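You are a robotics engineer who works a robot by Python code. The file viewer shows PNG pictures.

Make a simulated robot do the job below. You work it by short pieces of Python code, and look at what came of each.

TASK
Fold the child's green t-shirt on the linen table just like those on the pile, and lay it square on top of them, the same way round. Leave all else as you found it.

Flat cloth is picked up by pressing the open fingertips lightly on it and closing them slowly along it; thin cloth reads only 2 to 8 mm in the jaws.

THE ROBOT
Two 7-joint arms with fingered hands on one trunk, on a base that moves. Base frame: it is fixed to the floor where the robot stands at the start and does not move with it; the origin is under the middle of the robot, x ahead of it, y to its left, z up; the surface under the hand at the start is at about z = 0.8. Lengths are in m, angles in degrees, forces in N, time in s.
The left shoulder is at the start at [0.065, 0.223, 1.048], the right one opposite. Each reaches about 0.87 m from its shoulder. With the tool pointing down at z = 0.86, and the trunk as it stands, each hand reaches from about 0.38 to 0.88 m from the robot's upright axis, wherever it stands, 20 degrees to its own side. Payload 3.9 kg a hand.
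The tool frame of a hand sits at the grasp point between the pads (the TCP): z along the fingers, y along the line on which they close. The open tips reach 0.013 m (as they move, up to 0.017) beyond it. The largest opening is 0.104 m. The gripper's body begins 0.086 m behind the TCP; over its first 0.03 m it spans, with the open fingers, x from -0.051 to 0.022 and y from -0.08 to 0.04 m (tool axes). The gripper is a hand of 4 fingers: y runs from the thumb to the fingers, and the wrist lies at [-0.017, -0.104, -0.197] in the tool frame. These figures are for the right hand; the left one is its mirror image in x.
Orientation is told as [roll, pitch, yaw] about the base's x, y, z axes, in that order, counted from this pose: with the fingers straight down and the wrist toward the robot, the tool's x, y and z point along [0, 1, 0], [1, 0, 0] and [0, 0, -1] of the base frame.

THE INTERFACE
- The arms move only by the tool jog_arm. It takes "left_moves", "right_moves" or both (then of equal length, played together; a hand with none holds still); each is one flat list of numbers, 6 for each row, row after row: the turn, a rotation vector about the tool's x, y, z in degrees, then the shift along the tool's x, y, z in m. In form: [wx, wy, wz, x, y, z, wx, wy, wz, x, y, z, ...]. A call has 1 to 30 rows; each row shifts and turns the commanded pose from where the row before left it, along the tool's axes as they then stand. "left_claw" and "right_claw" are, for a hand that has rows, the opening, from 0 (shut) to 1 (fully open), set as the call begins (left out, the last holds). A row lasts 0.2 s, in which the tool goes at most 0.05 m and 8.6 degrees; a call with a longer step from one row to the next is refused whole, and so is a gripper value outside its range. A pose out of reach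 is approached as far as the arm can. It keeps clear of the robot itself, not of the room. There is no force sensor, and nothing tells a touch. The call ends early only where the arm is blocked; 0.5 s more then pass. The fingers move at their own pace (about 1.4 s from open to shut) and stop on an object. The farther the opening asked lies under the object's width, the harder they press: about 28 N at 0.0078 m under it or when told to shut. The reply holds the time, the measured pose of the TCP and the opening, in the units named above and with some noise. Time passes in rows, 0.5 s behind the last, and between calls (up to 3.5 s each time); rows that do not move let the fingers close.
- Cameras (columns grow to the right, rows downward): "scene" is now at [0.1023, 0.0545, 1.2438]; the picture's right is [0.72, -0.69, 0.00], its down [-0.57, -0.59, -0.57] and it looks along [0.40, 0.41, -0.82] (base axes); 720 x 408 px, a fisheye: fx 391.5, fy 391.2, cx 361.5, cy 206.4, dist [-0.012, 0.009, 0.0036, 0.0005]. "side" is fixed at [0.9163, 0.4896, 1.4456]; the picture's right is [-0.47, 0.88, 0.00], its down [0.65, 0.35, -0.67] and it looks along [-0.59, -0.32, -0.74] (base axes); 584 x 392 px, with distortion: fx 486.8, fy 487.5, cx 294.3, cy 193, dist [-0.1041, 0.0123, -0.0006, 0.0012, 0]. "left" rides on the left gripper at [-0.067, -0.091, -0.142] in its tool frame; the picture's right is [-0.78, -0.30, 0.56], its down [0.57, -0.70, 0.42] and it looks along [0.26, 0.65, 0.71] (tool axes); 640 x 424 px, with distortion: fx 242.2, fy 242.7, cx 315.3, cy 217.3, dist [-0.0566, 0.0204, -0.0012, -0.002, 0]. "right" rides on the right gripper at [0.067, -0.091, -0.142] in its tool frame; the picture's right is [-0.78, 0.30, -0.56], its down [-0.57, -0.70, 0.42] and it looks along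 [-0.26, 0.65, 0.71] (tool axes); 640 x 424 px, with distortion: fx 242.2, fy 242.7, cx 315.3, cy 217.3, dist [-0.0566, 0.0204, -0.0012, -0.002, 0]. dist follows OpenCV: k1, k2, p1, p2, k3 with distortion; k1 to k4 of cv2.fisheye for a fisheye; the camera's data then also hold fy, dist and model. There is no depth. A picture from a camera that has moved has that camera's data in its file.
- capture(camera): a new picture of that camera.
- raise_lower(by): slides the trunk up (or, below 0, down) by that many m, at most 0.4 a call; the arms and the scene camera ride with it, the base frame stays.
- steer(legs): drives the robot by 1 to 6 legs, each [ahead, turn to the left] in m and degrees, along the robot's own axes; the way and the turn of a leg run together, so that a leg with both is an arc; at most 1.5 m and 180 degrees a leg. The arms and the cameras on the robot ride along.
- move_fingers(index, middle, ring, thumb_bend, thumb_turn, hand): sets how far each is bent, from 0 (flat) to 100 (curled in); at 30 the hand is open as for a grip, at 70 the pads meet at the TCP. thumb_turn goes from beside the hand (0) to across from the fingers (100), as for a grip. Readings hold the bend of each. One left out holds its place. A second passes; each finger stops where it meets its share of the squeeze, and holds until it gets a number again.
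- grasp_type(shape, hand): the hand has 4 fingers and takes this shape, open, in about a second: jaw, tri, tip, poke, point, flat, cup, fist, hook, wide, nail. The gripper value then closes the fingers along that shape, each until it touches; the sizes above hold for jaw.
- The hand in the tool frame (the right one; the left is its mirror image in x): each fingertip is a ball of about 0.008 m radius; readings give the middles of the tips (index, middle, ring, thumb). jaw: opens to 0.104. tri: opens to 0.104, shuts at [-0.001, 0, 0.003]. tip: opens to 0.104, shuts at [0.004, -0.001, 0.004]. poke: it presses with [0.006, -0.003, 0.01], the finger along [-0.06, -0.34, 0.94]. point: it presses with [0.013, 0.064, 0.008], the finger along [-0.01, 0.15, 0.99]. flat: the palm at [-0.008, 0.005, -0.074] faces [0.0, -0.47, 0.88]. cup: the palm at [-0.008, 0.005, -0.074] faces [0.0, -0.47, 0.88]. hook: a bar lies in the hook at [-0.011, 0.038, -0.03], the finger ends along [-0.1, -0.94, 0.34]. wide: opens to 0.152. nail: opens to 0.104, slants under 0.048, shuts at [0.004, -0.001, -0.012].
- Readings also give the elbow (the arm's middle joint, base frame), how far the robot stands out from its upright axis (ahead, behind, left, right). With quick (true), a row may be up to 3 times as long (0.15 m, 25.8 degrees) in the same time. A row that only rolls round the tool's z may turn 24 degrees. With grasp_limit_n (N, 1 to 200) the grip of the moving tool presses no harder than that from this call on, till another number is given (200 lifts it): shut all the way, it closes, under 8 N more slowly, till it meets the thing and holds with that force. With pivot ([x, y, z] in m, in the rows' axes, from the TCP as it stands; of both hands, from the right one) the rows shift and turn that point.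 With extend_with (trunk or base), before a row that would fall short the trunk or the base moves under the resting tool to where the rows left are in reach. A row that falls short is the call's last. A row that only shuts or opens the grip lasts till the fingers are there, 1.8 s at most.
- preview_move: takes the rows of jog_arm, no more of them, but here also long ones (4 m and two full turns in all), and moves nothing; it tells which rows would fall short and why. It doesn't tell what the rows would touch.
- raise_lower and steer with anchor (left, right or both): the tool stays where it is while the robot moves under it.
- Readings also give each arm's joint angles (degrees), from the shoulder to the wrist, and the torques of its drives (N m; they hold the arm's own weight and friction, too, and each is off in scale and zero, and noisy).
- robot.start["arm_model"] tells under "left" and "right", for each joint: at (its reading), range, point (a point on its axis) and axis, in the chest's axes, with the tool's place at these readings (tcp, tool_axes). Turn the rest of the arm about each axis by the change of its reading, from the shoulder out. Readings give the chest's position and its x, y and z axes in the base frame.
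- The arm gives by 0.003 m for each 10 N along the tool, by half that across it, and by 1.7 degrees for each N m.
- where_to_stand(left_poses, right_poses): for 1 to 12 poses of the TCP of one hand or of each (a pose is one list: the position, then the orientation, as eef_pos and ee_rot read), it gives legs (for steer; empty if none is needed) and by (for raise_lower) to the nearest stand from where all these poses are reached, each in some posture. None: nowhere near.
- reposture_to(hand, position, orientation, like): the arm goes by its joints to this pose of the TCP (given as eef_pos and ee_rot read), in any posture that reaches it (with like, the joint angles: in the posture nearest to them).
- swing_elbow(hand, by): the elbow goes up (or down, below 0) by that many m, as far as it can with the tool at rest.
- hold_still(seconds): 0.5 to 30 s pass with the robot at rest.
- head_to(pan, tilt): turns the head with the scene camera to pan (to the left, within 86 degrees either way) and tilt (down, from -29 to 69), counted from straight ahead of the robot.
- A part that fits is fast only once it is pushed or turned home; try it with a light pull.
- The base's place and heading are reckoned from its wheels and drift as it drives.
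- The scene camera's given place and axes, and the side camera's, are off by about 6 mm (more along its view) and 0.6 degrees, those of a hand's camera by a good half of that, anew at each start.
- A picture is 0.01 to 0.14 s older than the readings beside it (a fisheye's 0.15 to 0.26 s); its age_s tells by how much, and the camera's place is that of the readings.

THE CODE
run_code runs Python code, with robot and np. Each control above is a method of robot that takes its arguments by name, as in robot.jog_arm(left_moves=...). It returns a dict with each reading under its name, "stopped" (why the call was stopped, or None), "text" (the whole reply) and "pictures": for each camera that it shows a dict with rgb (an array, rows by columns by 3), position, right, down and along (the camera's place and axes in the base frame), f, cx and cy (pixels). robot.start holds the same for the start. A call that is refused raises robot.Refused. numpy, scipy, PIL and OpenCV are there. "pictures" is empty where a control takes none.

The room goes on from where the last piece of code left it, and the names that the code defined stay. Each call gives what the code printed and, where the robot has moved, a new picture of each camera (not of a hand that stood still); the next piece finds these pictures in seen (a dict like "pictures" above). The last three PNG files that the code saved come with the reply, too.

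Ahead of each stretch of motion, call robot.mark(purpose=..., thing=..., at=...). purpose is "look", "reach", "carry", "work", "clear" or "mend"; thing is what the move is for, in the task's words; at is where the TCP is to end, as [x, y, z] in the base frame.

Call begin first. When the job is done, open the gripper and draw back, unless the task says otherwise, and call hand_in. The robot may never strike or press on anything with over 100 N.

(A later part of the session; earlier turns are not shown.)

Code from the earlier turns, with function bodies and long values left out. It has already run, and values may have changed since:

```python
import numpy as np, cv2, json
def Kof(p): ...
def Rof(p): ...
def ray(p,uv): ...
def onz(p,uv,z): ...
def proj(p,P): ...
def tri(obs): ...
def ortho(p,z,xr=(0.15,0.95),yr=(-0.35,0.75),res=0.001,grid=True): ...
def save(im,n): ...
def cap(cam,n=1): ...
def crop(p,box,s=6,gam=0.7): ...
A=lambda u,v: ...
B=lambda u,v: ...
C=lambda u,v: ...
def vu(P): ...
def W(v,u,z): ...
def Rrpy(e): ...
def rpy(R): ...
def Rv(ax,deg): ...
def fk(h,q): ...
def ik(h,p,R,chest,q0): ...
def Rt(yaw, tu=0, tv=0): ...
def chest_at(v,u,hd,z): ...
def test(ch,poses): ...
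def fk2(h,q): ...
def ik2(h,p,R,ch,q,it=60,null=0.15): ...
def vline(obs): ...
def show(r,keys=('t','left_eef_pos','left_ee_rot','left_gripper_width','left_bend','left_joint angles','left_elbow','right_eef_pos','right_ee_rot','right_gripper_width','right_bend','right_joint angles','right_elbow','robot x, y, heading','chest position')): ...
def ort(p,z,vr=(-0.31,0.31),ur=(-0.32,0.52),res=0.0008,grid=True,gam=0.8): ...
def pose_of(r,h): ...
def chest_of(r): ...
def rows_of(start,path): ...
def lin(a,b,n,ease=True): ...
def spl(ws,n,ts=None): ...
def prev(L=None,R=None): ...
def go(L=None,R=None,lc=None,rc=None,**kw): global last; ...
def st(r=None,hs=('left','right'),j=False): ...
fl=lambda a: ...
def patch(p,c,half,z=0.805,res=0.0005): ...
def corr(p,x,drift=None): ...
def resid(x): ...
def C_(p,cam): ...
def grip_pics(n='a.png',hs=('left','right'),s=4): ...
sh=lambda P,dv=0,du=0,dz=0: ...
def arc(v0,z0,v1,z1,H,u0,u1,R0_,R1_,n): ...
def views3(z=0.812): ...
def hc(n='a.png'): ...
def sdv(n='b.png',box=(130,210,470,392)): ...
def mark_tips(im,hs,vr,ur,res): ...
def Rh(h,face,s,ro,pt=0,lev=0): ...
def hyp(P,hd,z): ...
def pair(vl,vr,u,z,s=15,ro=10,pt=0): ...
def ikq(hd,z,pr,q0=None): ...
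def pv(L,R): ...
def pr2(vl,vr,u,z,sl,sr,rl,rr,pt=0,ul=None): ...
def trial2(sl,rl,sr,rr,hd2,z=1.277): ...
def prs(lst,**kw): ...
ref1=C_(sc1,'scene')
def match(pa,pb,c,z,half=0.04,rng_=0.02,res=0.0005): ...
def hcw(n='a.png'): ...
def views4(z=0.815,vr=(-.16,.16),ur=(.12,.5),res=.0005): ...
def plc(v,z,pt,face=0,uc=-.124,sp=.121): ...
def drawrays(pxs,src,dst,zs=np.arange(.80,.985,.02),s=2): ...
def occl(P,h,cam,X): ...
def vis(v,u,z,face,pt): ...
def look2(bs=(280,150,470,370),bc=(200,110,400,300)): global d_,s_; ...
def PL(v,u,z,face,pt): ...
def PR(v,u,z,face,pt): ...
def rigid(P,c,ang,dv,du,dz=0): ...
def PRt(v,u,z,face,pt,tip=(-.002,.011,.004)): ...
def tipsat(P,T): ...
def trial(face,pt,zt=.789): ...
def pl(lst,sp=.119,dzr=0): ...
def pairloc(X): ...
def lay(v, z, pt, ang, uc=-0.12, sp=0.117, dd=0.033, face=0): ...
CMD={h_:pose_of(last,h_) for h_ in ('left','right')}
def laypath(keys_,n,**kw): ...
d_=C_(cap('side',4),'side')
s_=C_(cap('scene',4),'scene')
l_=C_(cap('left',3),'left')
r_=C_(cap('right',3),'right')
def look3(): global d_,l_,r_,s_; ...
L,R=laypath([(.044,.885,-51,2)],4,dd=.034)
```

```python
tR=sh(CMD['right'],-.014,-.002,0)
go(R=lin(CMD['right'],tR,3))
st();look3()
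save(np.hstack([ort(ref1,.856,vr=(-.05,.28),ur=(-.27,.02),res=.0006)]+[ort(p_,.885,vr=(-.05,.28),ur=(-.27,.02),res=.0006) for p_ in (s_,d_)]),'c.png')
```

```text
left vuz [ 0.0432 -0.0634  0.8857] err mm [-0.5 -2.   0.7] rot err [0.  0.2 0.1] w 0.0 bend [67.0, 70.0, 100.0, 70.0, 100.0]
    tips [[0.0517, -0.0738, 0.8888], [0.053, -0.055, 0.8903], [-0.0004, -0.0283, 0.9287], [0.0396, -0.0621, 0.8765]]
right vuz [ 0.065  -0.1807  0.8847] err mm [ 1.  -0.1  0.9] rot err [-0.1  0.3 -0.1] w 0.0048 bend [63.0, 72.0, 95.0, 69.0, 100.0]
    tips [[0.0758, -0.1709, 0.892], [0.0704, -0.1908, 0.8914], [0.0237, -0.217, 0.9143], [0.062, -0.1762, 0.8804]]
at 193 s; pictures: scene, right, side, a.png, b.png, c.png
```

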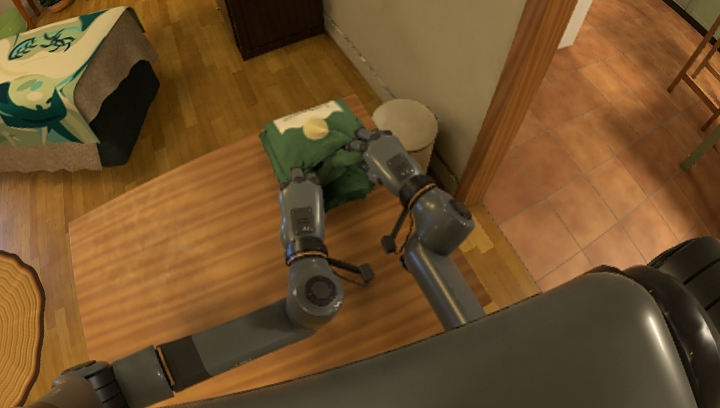

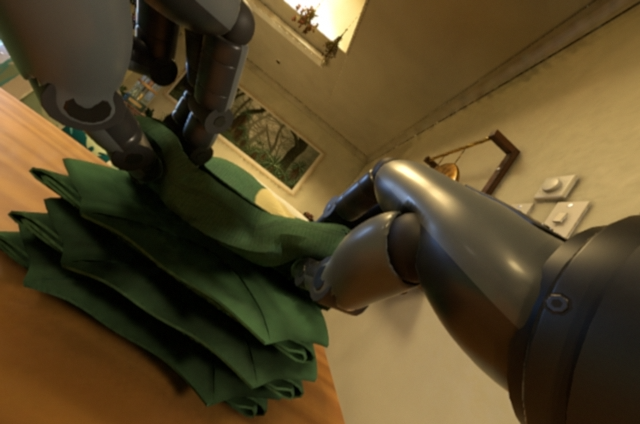

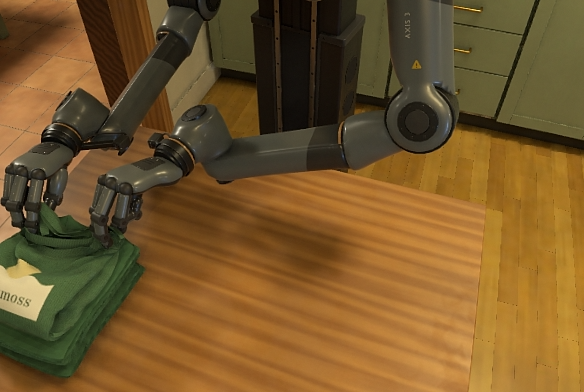

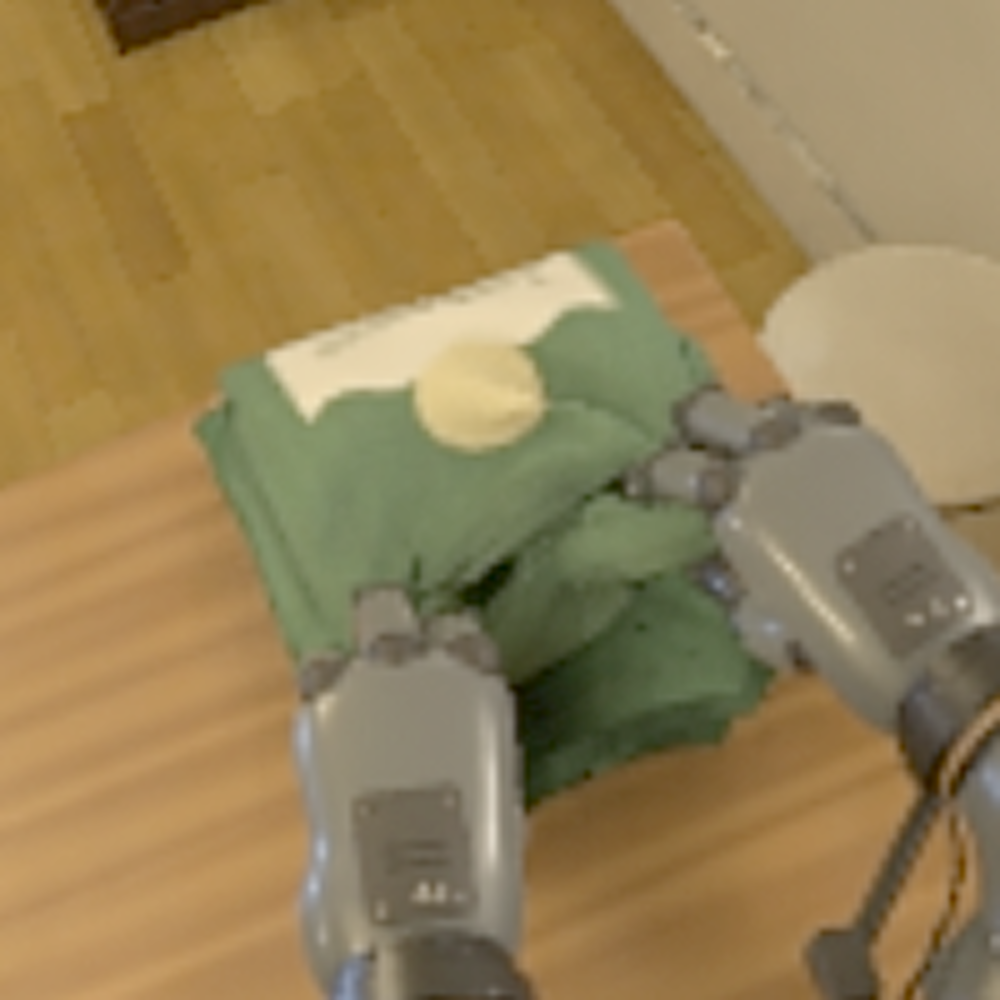

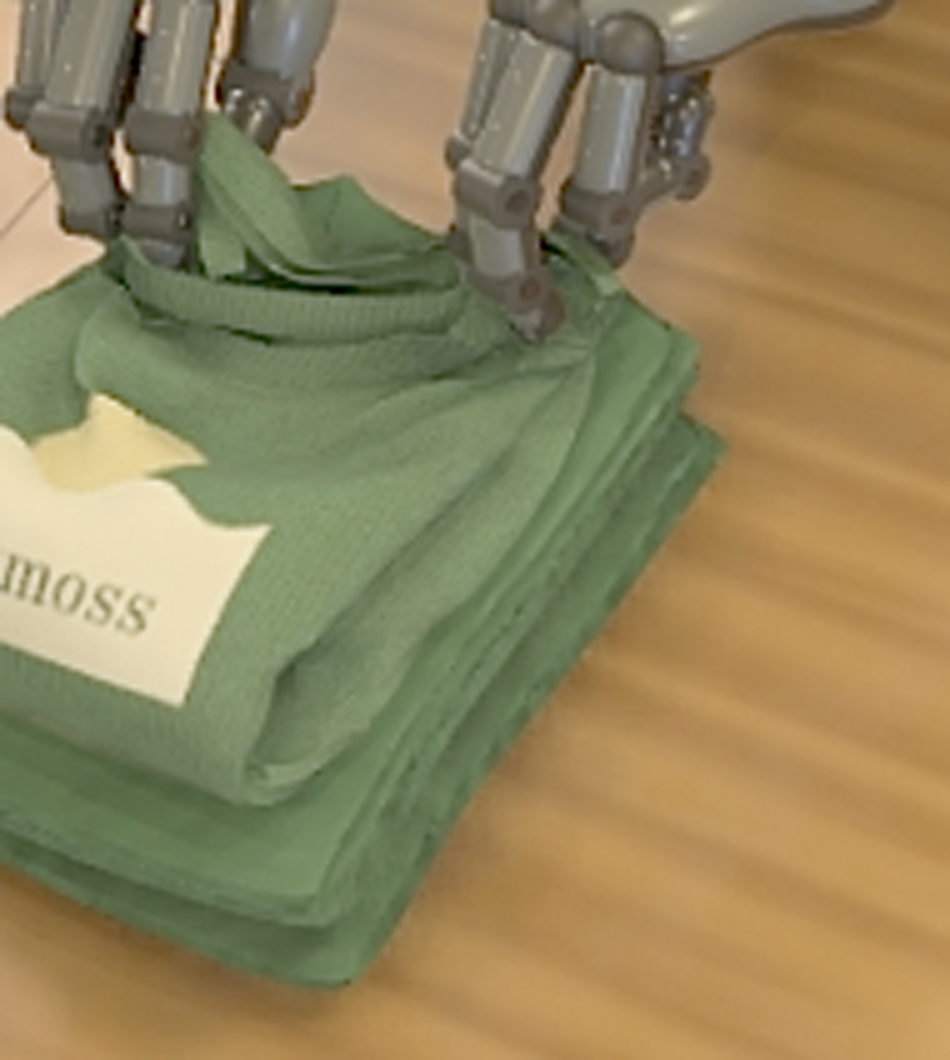

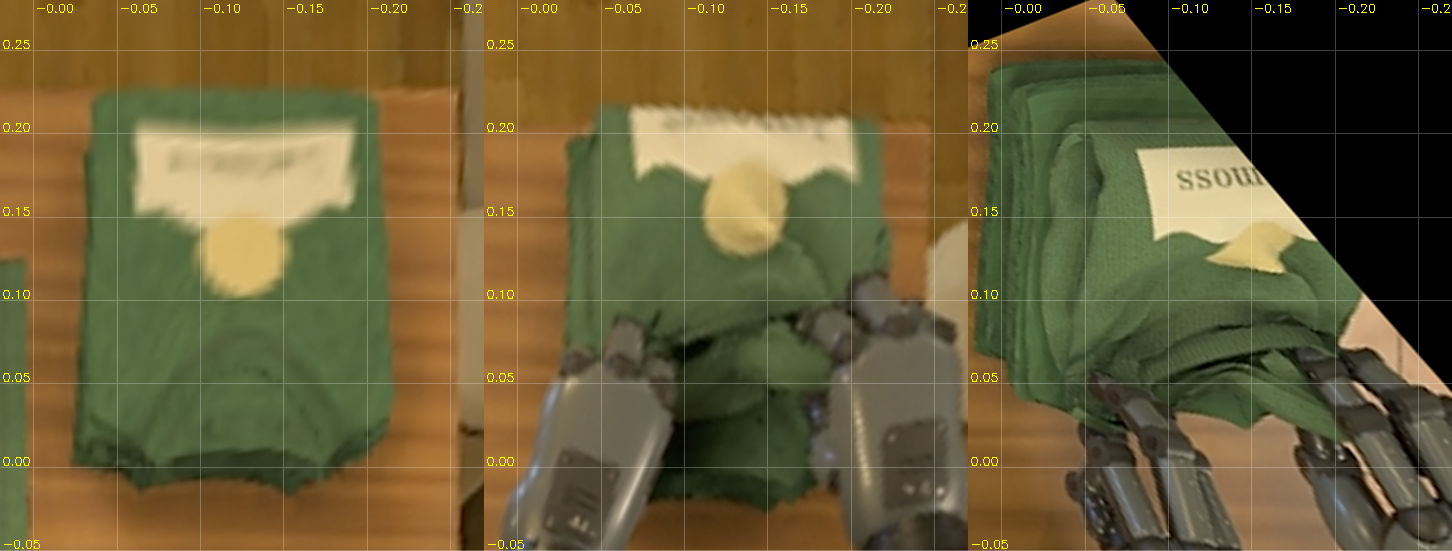

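```python
robot.mark(purpose='mend',thing="folded green t-shirt: raise it so the inner pleat hangs out, and lay it again",at=fl(W(.25,-.12,1.04)))
L,R=laypath([(.055,.92,-46,18),(.095,.98,-36,45),(.165,1.035,-22,72),(.25,1.058,-12,90)],16,dd=.035)
go(L=L,R=R)
st()
```

```text
left vuz [ 0.2482 -0.0649  1.0591] err mm [-1.2 -3.7  1.1] rot err [-0.3 -0.2  0.2] w 0.0 bend [68.0, 70.0, 100.0, 70.0, 100.0]
    tips [[0.2545, -0.0743, 1.0568], [0.2585, -0.056, 1.0563], [0.2407, -0.0289, 1.1193], [0.24, -0.0636, 1.0529]]
right vuz [ 0.2508 -0.1786  1.0265] err mm [0.8 0.1 3.5] rot err [-0.5 -0.2 -0.2] w 0.0049 bend [64.0, 72.0, 95.0, 69.0, 100.0]
    tips [[0.2643, -0.168, 1.0256], [0.2581, -0.1893, 1.0286], [0.237, -0.2145, 1.0756], [0.2446, -0.1744, 1.0246]]
at 197 s; pictures: scene, right, left, side
```

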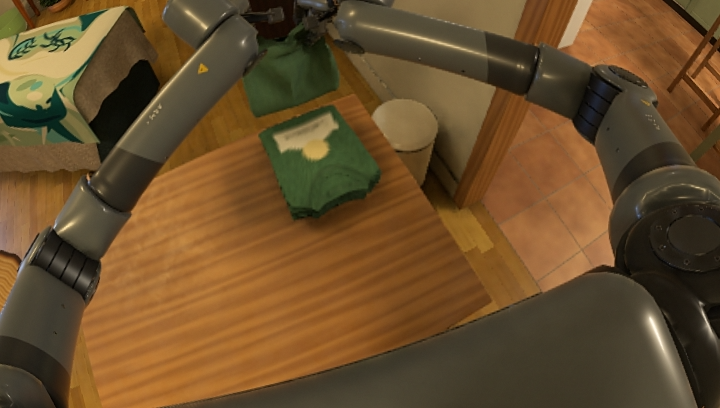

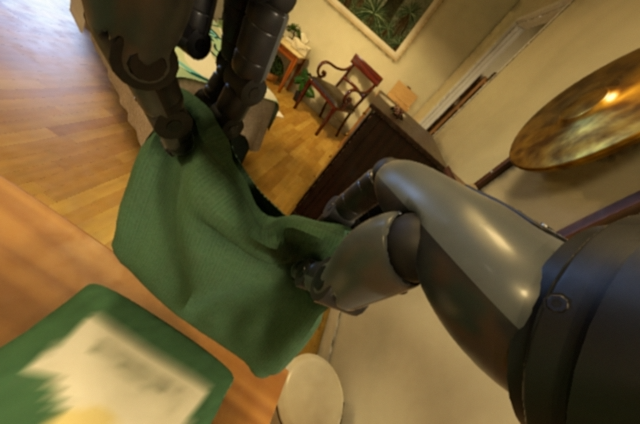

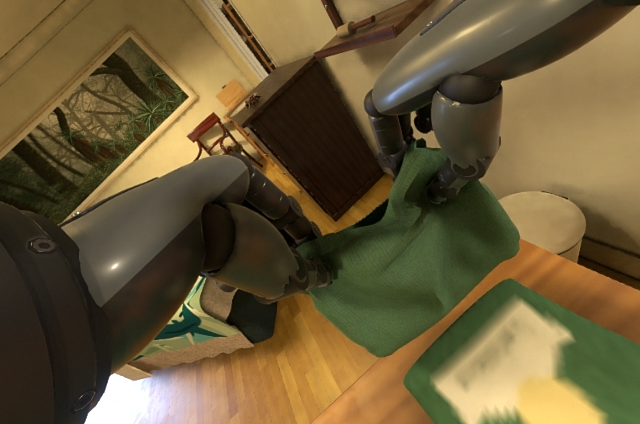

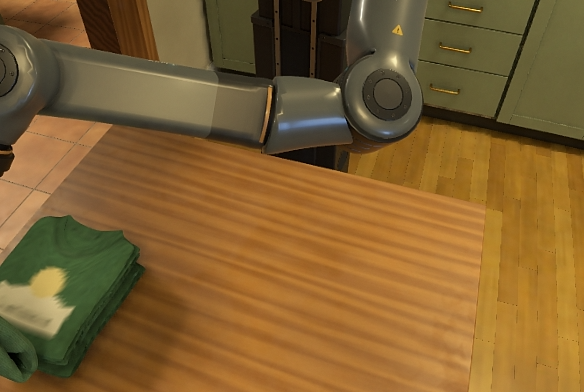

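```python
d_=C_(cap('side',4),'side');s_=C_(cap('scene',4),'scene');l_=C_(cap('left',3),'left');r_=C_(cap('right',3),'right')
save(crop(s_,(220,10,420,210),5,.55),'a.png');save(np.hstack([crop(l_,(280,120,600,424),3,.55),crop(r_,(60,120,380,424),3,.55)]),'b.png');save(crop(d_,(0,250,120,392),7,.55),'c.png')
```

```text
at 198 s; pictures: a.png, b.png, c.png
```

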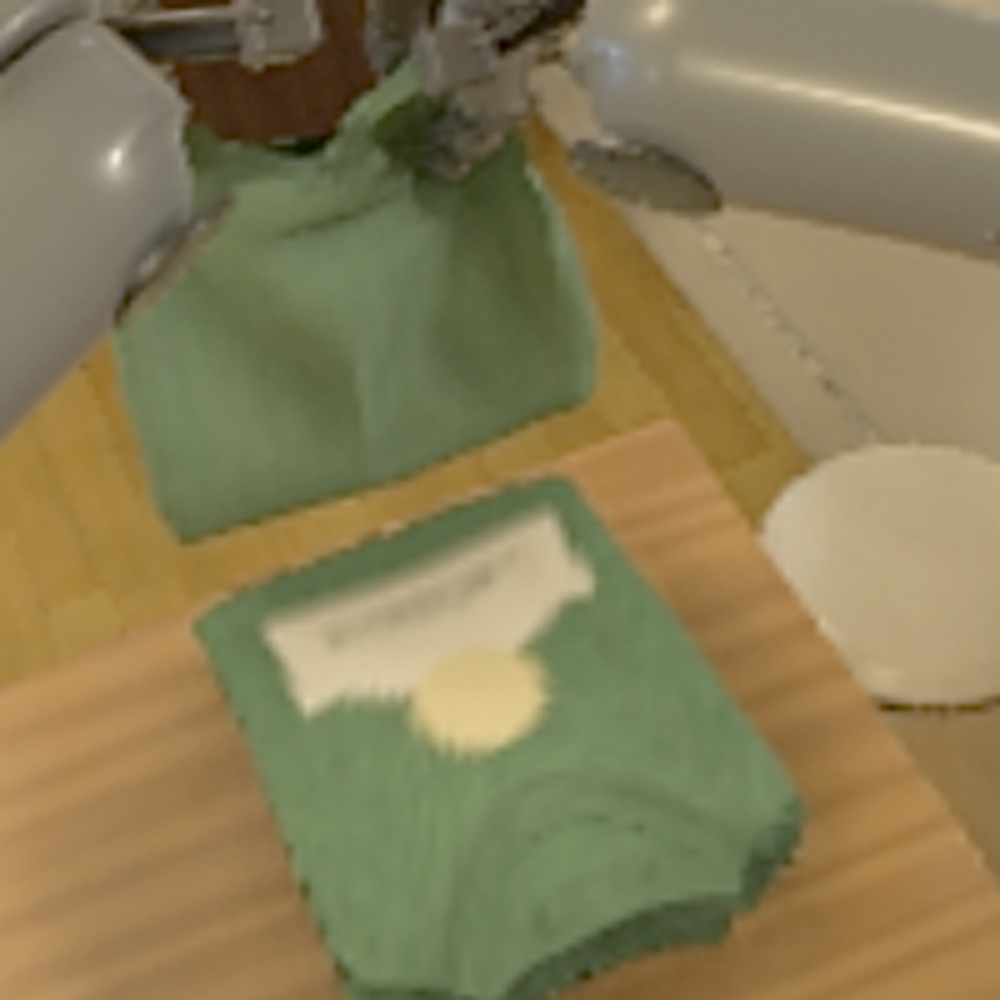

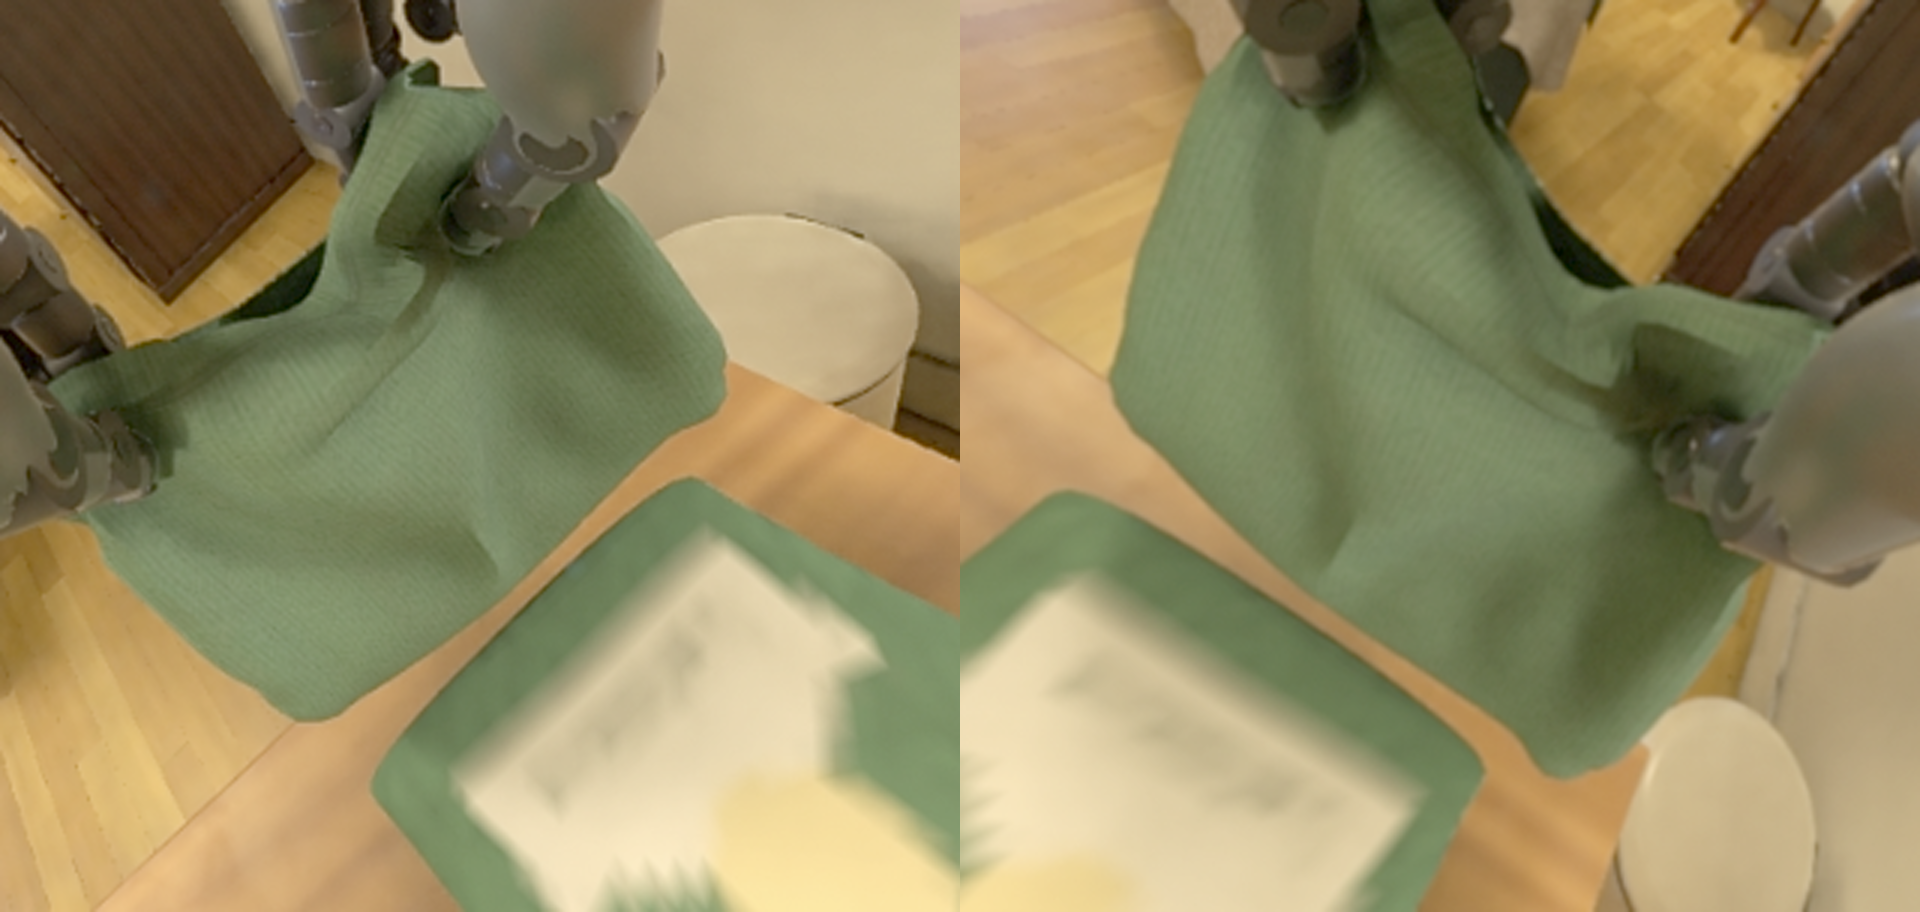

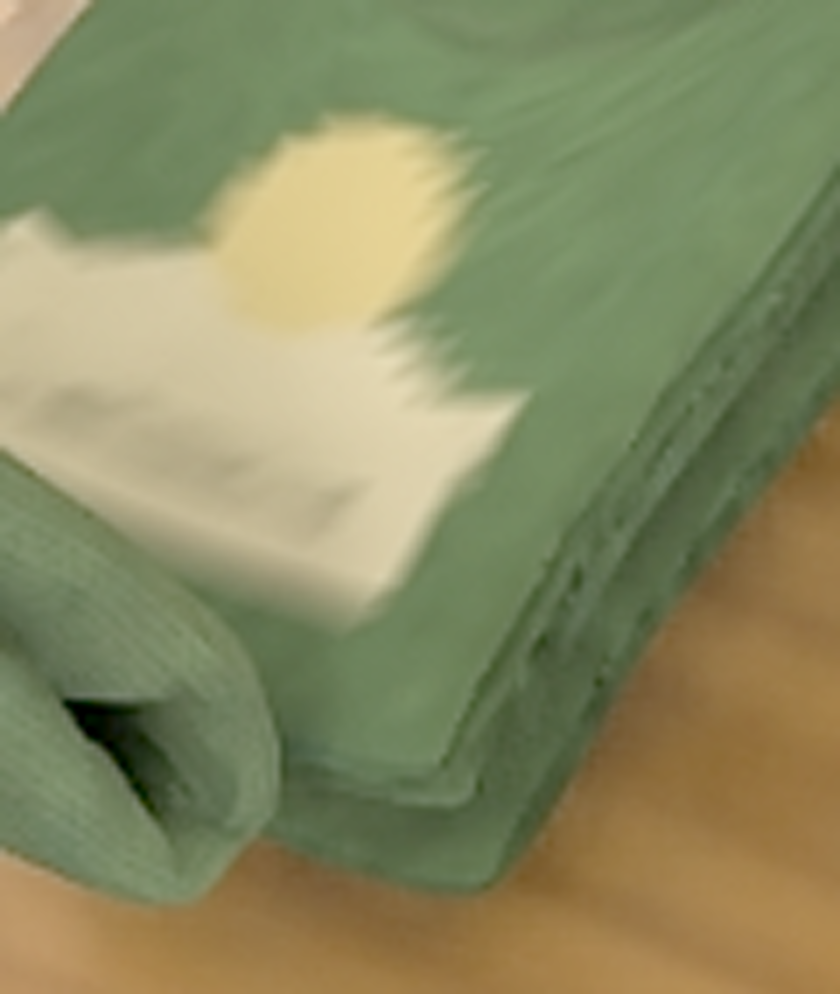

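```python
XL,e=tri([(l_,(384,359)),(r_,(112,252)),(s_,(256,118)),(d_,(39,362))]);print('left bottom',vu(XL),XL[2],e)
XR,e=tri([(l_,(520,253)),(r_,(261,378)),(s_,(338,89))]);print('right bottom',vu(XR),XR[2],e)
for px in [(26,378),(39,362),(33,340)]:
    print(px,[np.r_[vu(onz(d_,px,z)[0]),z].round(3).tolist() for z in (.87,.88,.89,.90,.91,.92)])
```

```text
left bottom [ 0.23539295 -0.0349107 ] 0.893241550964191 [array([-0. , -0.2]), array([3.3, 4.6]), array([-2.6, -0.7]), array([ 1.3, -1.4])]
right bottom [ 0.21427316 -0.21491667] 0.9039641021309475 [array([-0.8, -1.1]), array([-1.6,  0.5]), array([ 0.3, -0.1])]
(26, 378) [[0.256, -0.054, 0.87], [0.258, -0.047, 0.88], [0.26, -0.04, 0.89], [0.261, -0.033, 0.9], [0.263, -0.027, 0.91], [0.265, -0.02, 0.92]]
(39, 362) [[0.233, -0.051, 0.87], [0.235, -0.044, 0.88], [0.237, -0.037, 0.89], [0.239, -0.031, 0.9], [0.241, -0.024, 0.91], [0.243, -0.017, 0.92]]
(33, 340) [[0.21, -0.077, 0.87], [0.213, -0.07, 0.88], [0.215, -0.063, 0.89], [0.218, -0.056, 0.9], [0.22, -0.049, 0.91], [0.223, -0.042, 0.92]]
at 198 s; pictures: none, as the robot has not moved
```

```python
robot.mark(purpose='carry',thing="folded green t-shirt, laid on the pile",at=fl(W(.075,-.12,.886)))
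L,R=laypath([(.231,1.037,-15,90),(.19,1.025,-22,80),(.135,.998,-32,58),(.092,.956,-41,35),(.07,.915,-48,15)],20,dd=.033)
go(L=L,R=R)
st();look3()
save(np.hstack([ort(ref1,.856,vr=(-.05,.28),ur=(-.27,.02),res=.0006)]+[ort(p_,.885,vr=(-.05,.28),ur=(-.27,.02),res=.0006) for p_ in (s_,d_)]),'c.png')
```

```text
left vuz [ 0.0694 -0.0617  0.9167] err mm [-0.6 -0.3  1.7] rot err [ 0.1 -0.3  0.1] w 0.0 bend [67.0, 70.0, 100.0, 70.0, 100.0]
    tips [[0.0771, -0.0706, 0.919], [0.0799, -0.0533, 0.919], [0.0285, -0.0256, 0.9606], [0.066, -0.0614, 0.9067]]
right vuz [ 0.103 -0.178  0.907] err mm [1.  0.7 0.5] rot err [ 0.2  0.1 -0.1] w 0.0044 bend [63.0, 72.0, 95.0, 69.0, 100.0]
    tips [[0.1157, -0.167, 0.9128], [0.1078, -0.1888, 0.9129], [0.0634, -0.2141, 0.939], [0.0998, -0.1739, 0.9031]]
at 202 s; pictures: scene, right, left, side, a.png, b.png, c.png
```

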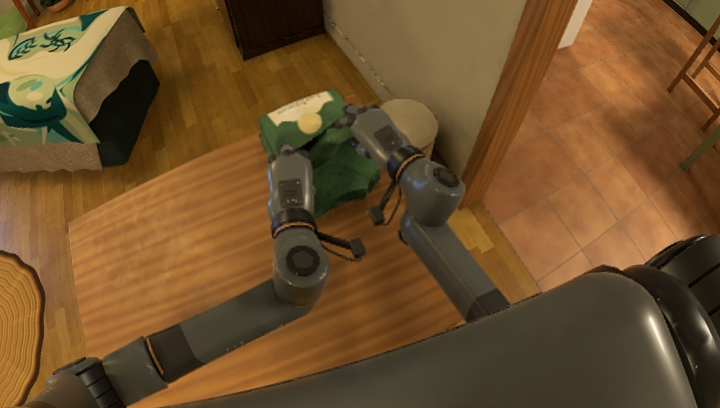

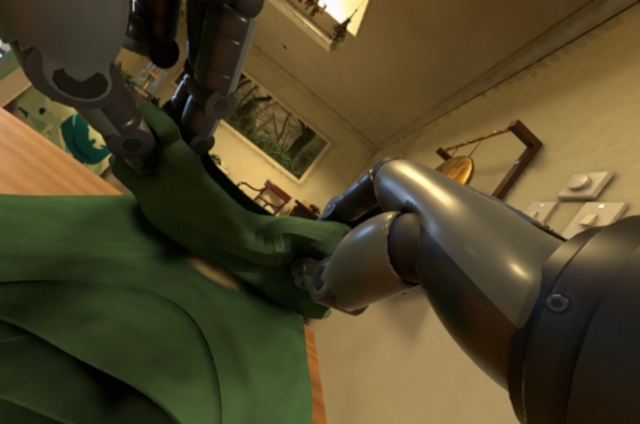

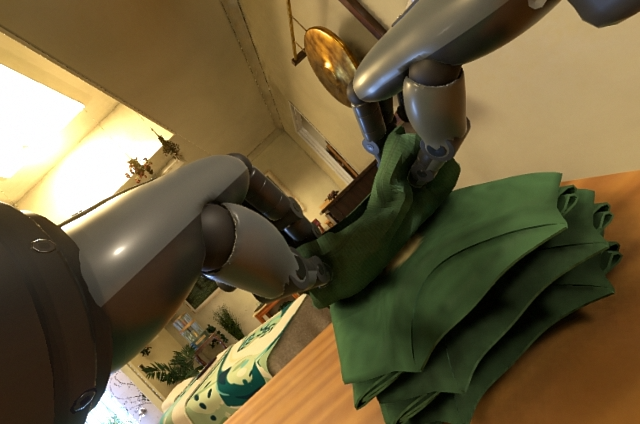

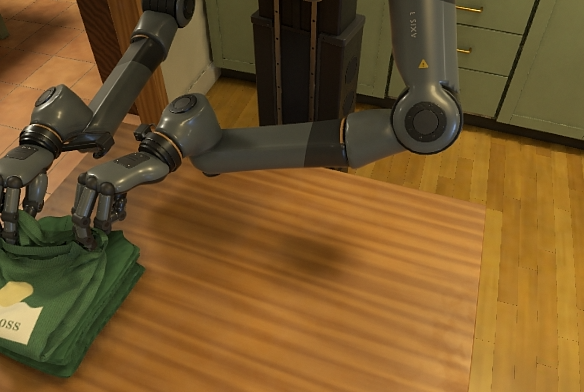

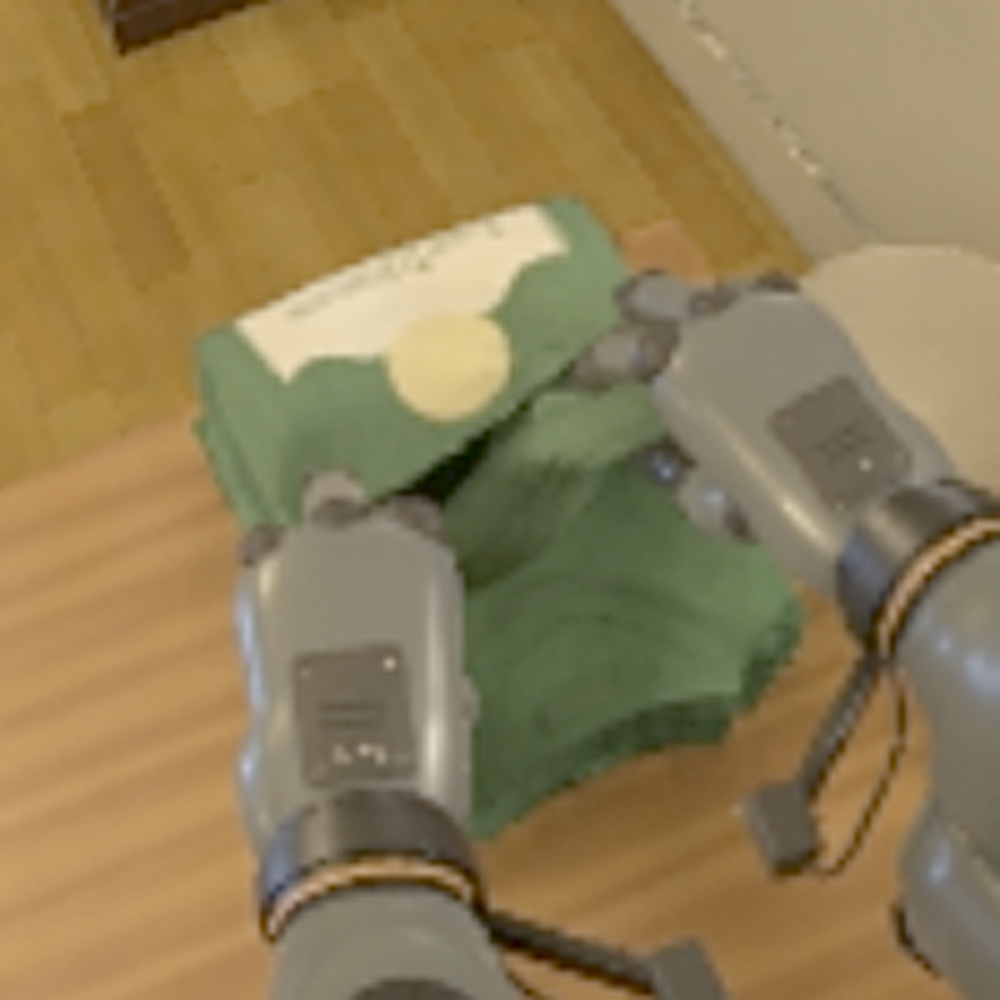

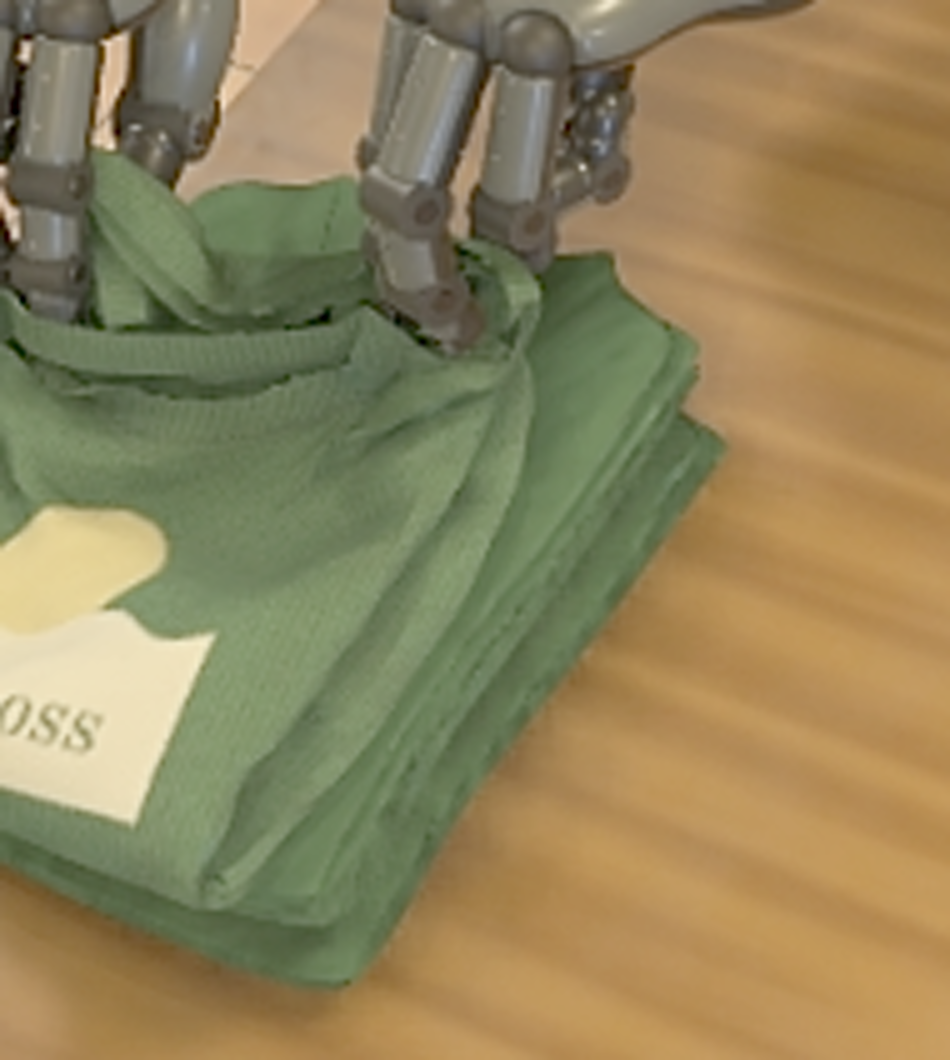

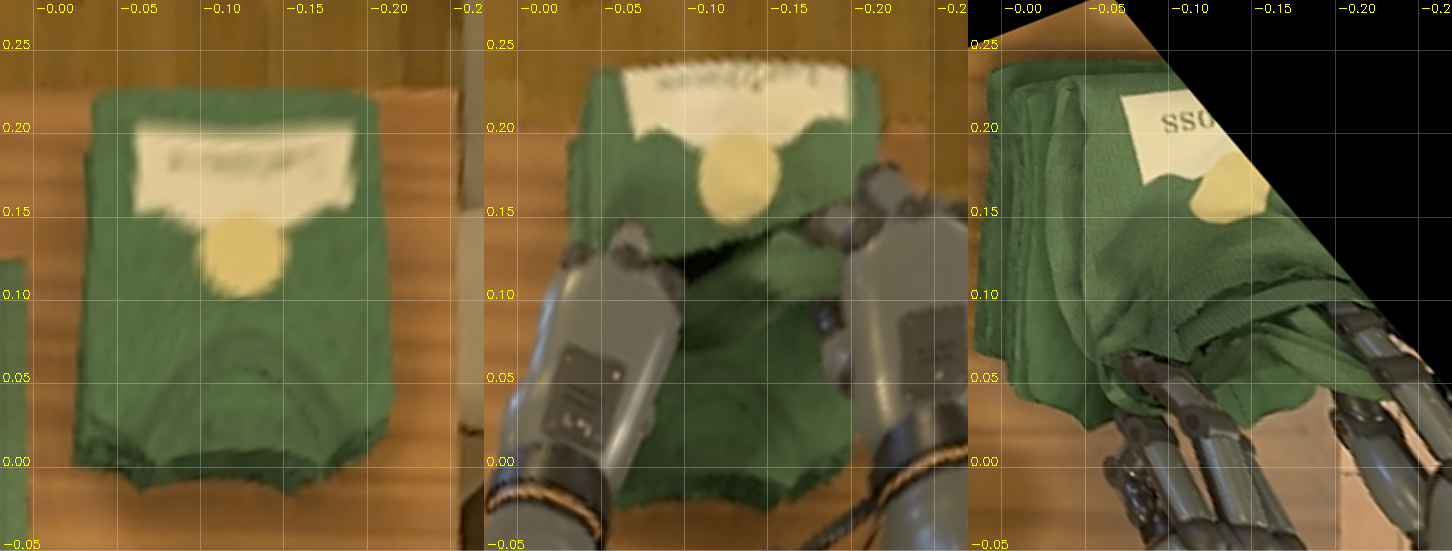

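```python
for nm,obs_ in [('fold left',[(s_,(259.5,119)),(d_,(42,360))]),('banner far L',[(s_,(267,114.5)),(d_,(26.5,344.5))]),('banner near L',[(s_,(277,126)),(d_,(42.5,306.5))]),('banner bump',[(s_,(284,121)),(d_,(26,301.5))]),('sun left',[(s_,(297.5,124)),(d_,(33,290))])]:
    X,e=tri(obs_);print(nm,vu(X).round(4),X[2].round(4),e)
for px in [(330,91),(333,100)]:
    print(px,[np.r_[vu(onz(s_,px,z)[0]),z].round(3).tolist() for z in (.89,.90,.91)])
```

```text
fold left [ 0.2324 -0.0434] 0.8824 [array([-0.7,  1.1]), array([-2.2, -0.2])]
banner far L [ 0.225  -0.0621] 0.8968 [array([ 0.1, -0.1]), array([0.2, 0. ])]
banner near L [ 0.1768 -0.0685] 0.9071 [array([ 0., -0.]), array([0.1, 0. ])]
banner bump [ 0.1796 -0.0866] 0.9126 [array([ 0.8, -1.4]), array([2.5, 0.3])]
sun left [ 0.1611 -0.1026] 0.9049 [array([-1. ,  1.6]), array([-2.9, -0.5])]
(330, 91) [[0.23, -0.202, 0.89], [0.22, -0.199, 0.9], [0.211, -0.195, 0.91]]
(333, 100) [[0.203, -0.197, 0.89], [0.194, -0.194, 0.9], [0.185, -0.19, 0.91]]
at 202 s; pictures: none, as the robot has not moved
```

```python
L,R=laypath([(.054,.886,-51,2)],4,dd=.032,uc=-.116)
go(L=L,R=R)
st();look3()
save(np.hstack([ort(ref1,.856,vr=(-.05,.28),ur=(-.27,.02),res=.0006)]+[ort(p_,.885,vr=(-.05,.28),ur=(-.27,.02),res=.0006) for p_ in (s_,d_)]),'c.png')
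```

```text
left vuz [ 0.0542 -0.0598  0.8881] err mm [ 0.5 -2.3  2.1] rot err [ 0.  -0.   0.2] w 0.0 bend [67.0, 70.0, 100.0, 70.0, 100.0]
    tips [[0.0618, -0.0687, 0.8908], [0.0645, -0.0515, 0.891], [0.0109, -0.0241, 0.9298], [0.0513, -0.0596, 0.878]]
right vuz [ 0.0853 -0.1759  0.8857] err mm [-0.4 -1.5  0.8] rot err [-0.   0.3 -0.2] w 0.0044 bend [63.0, 72.0, 95.0, 69.0, 100.0]
    tips [[0.0976, -0.1649, 0.8923], [0.0898, -0.1866, 0.8919], [0.0441, -0.2122, 0.9154], [0.0823, -0.1717, 0.8817]]
at 204 s; pictures: scene, right, left, side, a.png, b.png, c.png
```

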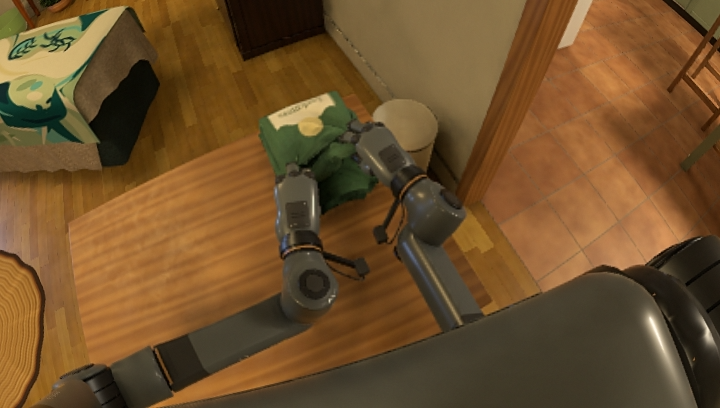

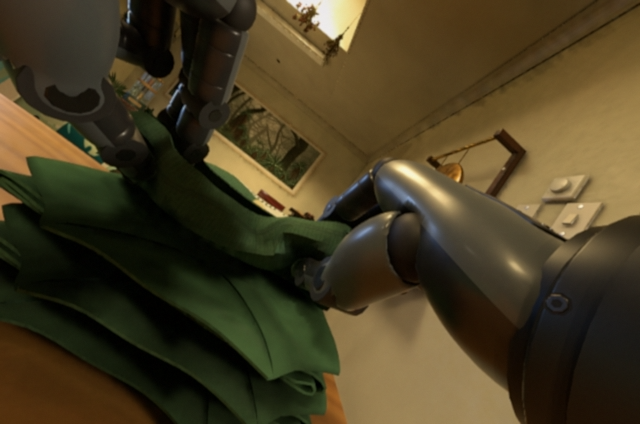

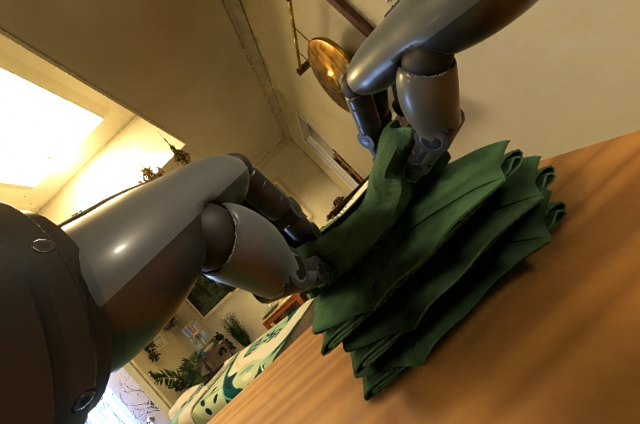

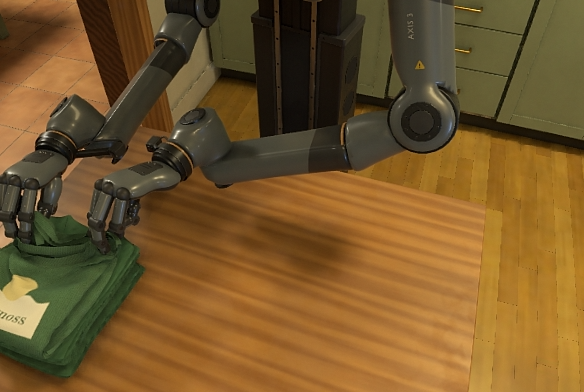

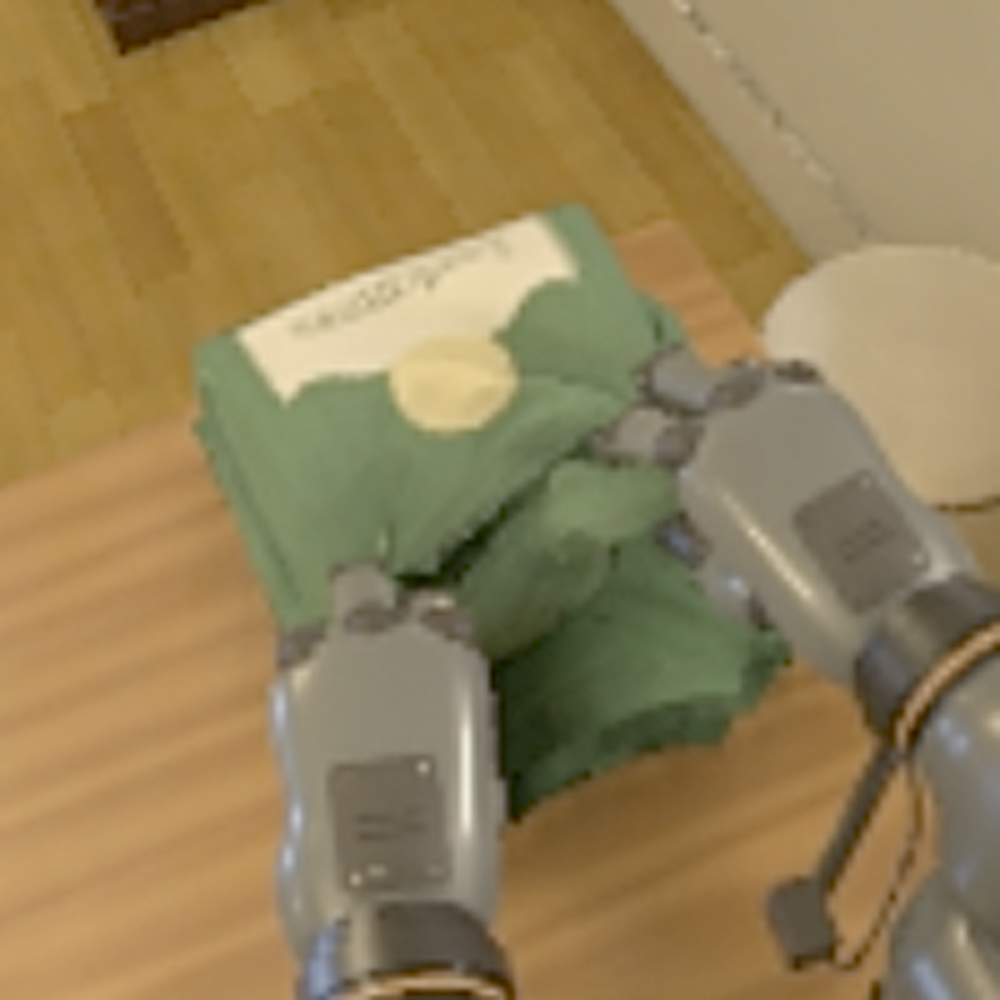

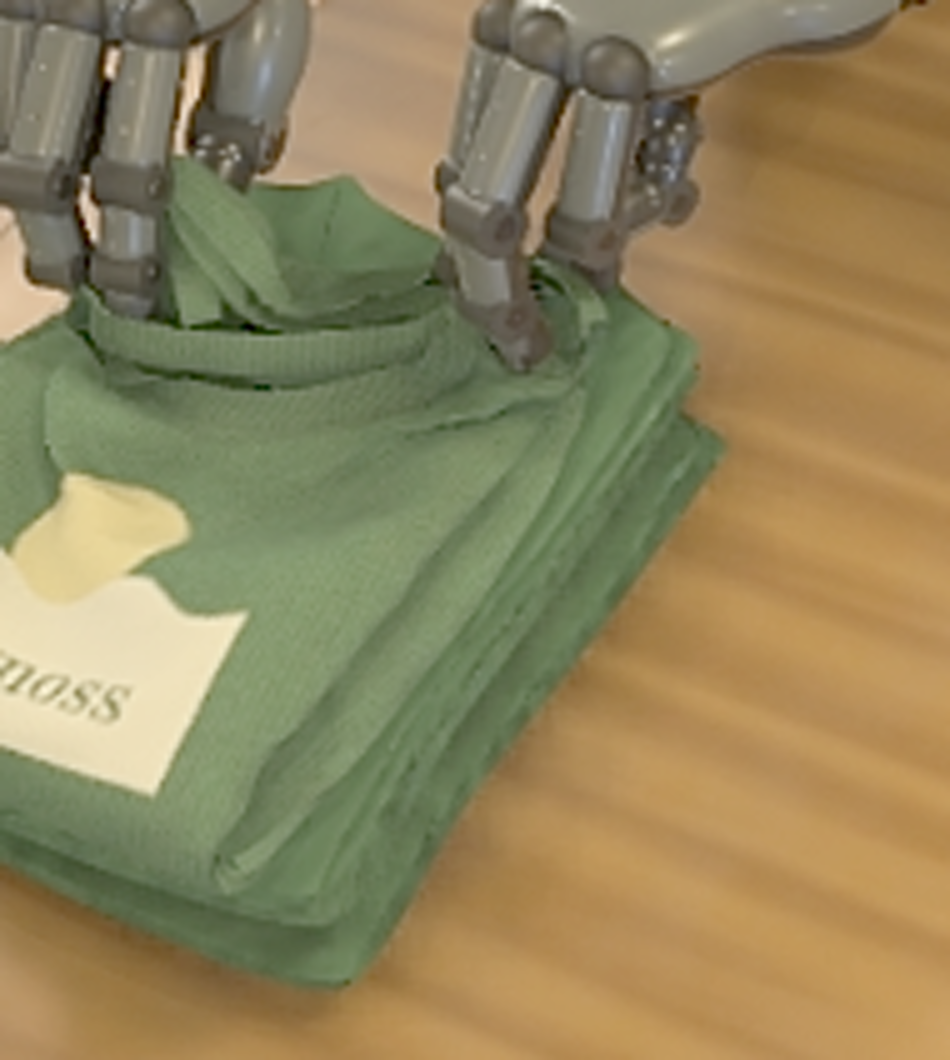

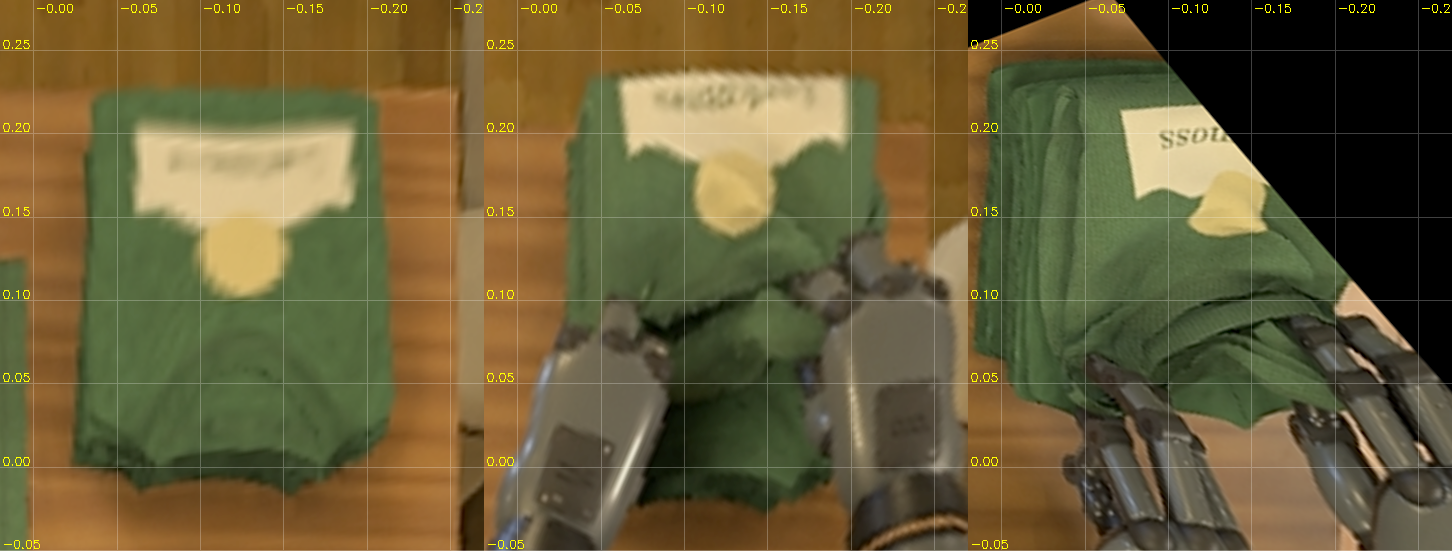

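```python
robot.mark(purpose='clear',thing="folded green t-shirt on the pile",at=fl(W(-.04,-.116,.90)))
last=robot.move_fingers(index=54,middle=54,thumb_bend=68,hand='right')
last=robot.move_fingers(index=54,middle=54,thumb_bend=68,hand='left')
st()
wl=[CMD['left'],sh(CMD['left'],-.05,0,-.002),sh(CMD['left'],-.085,.002,.004)]
wr=[CMD['right'],sh(CMD['right'],-.068,0,-.002),sh(CMD['right'],-.117,-.002,.004)]
go(L=spl(wl,10),R=spl(wr,10))
st();look3()
save(np.hstack([ort(ref1,.856,vr=(-.05,.28),ur=(-.27,.02),res=.0006)]+[ort(p_,.885,vr=(-.05,.28),ur=(-.27,.02),res=.0006) for p_ in (s_,d_)]),'c.png')
```

```text
left vuz [ 0.054  -0.0597  0.8881] err mm [ 0.3 -2.2  2.1] rot err [0.2 0.1 0.1] w 0.0268 bend [54.0, 54.0, 100.0, 68.0, 100.0]
    tips [[0.0738, -0.0764, 0.905], [0.0757, -0.0573, 0.9089], [0.0108, -0.0241, 0.93], [0.0498, -0.0548, 0.8766]]
right vuz [ 0.0851 -0.1759  0.8856] err mm [-0.6 -1.5  0.7] rot err [-0.1  0.3 -0.1] w 0.0256 bend [54.0, 54.0, 95.0, 68.0, 100.0]
    tips [[0.104, -0.1622, 0.9035], [0.1069, -0.183, 0.9049], [0.0439, -0.2122, 0.9152], [0.0814, -0.1771, 0.8749]]
left vuz [-0.0313 -0.0569  0.8902] err mm [-0.1 -1.5  0.2] rot err [0.2 0.1 0.1] w 0.0266 bend [54.0, 54.0, 100.0, 68.0, 100.0]
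    tips [[-0.0132, -0.0723, 0.9075], [-0.0096, -0.0545, 0.911], [-0.0745, -0.0213, 0.9321], [-0.0355, -0.0521, 0.8787]]
right vuz [-0.0297 -0.1786  0.8903] err mm [ 1.7 -1.8  1.4] rot err [-0.1  0.2 -0.1] w 0.0261 bend [54.0, 54.0, 95.0, 68.0, 100.0]
    tips [[-0.0107, -0.1649, 0.9082], [-0.0079, -0.1857, 0.9096], [-0.071, -0.2148, 0.9199], [-0.0345, -0.1792, 0.8788]]
at 209 s; pictures: scene, right, left, side, a.png, b.png, c.png
```

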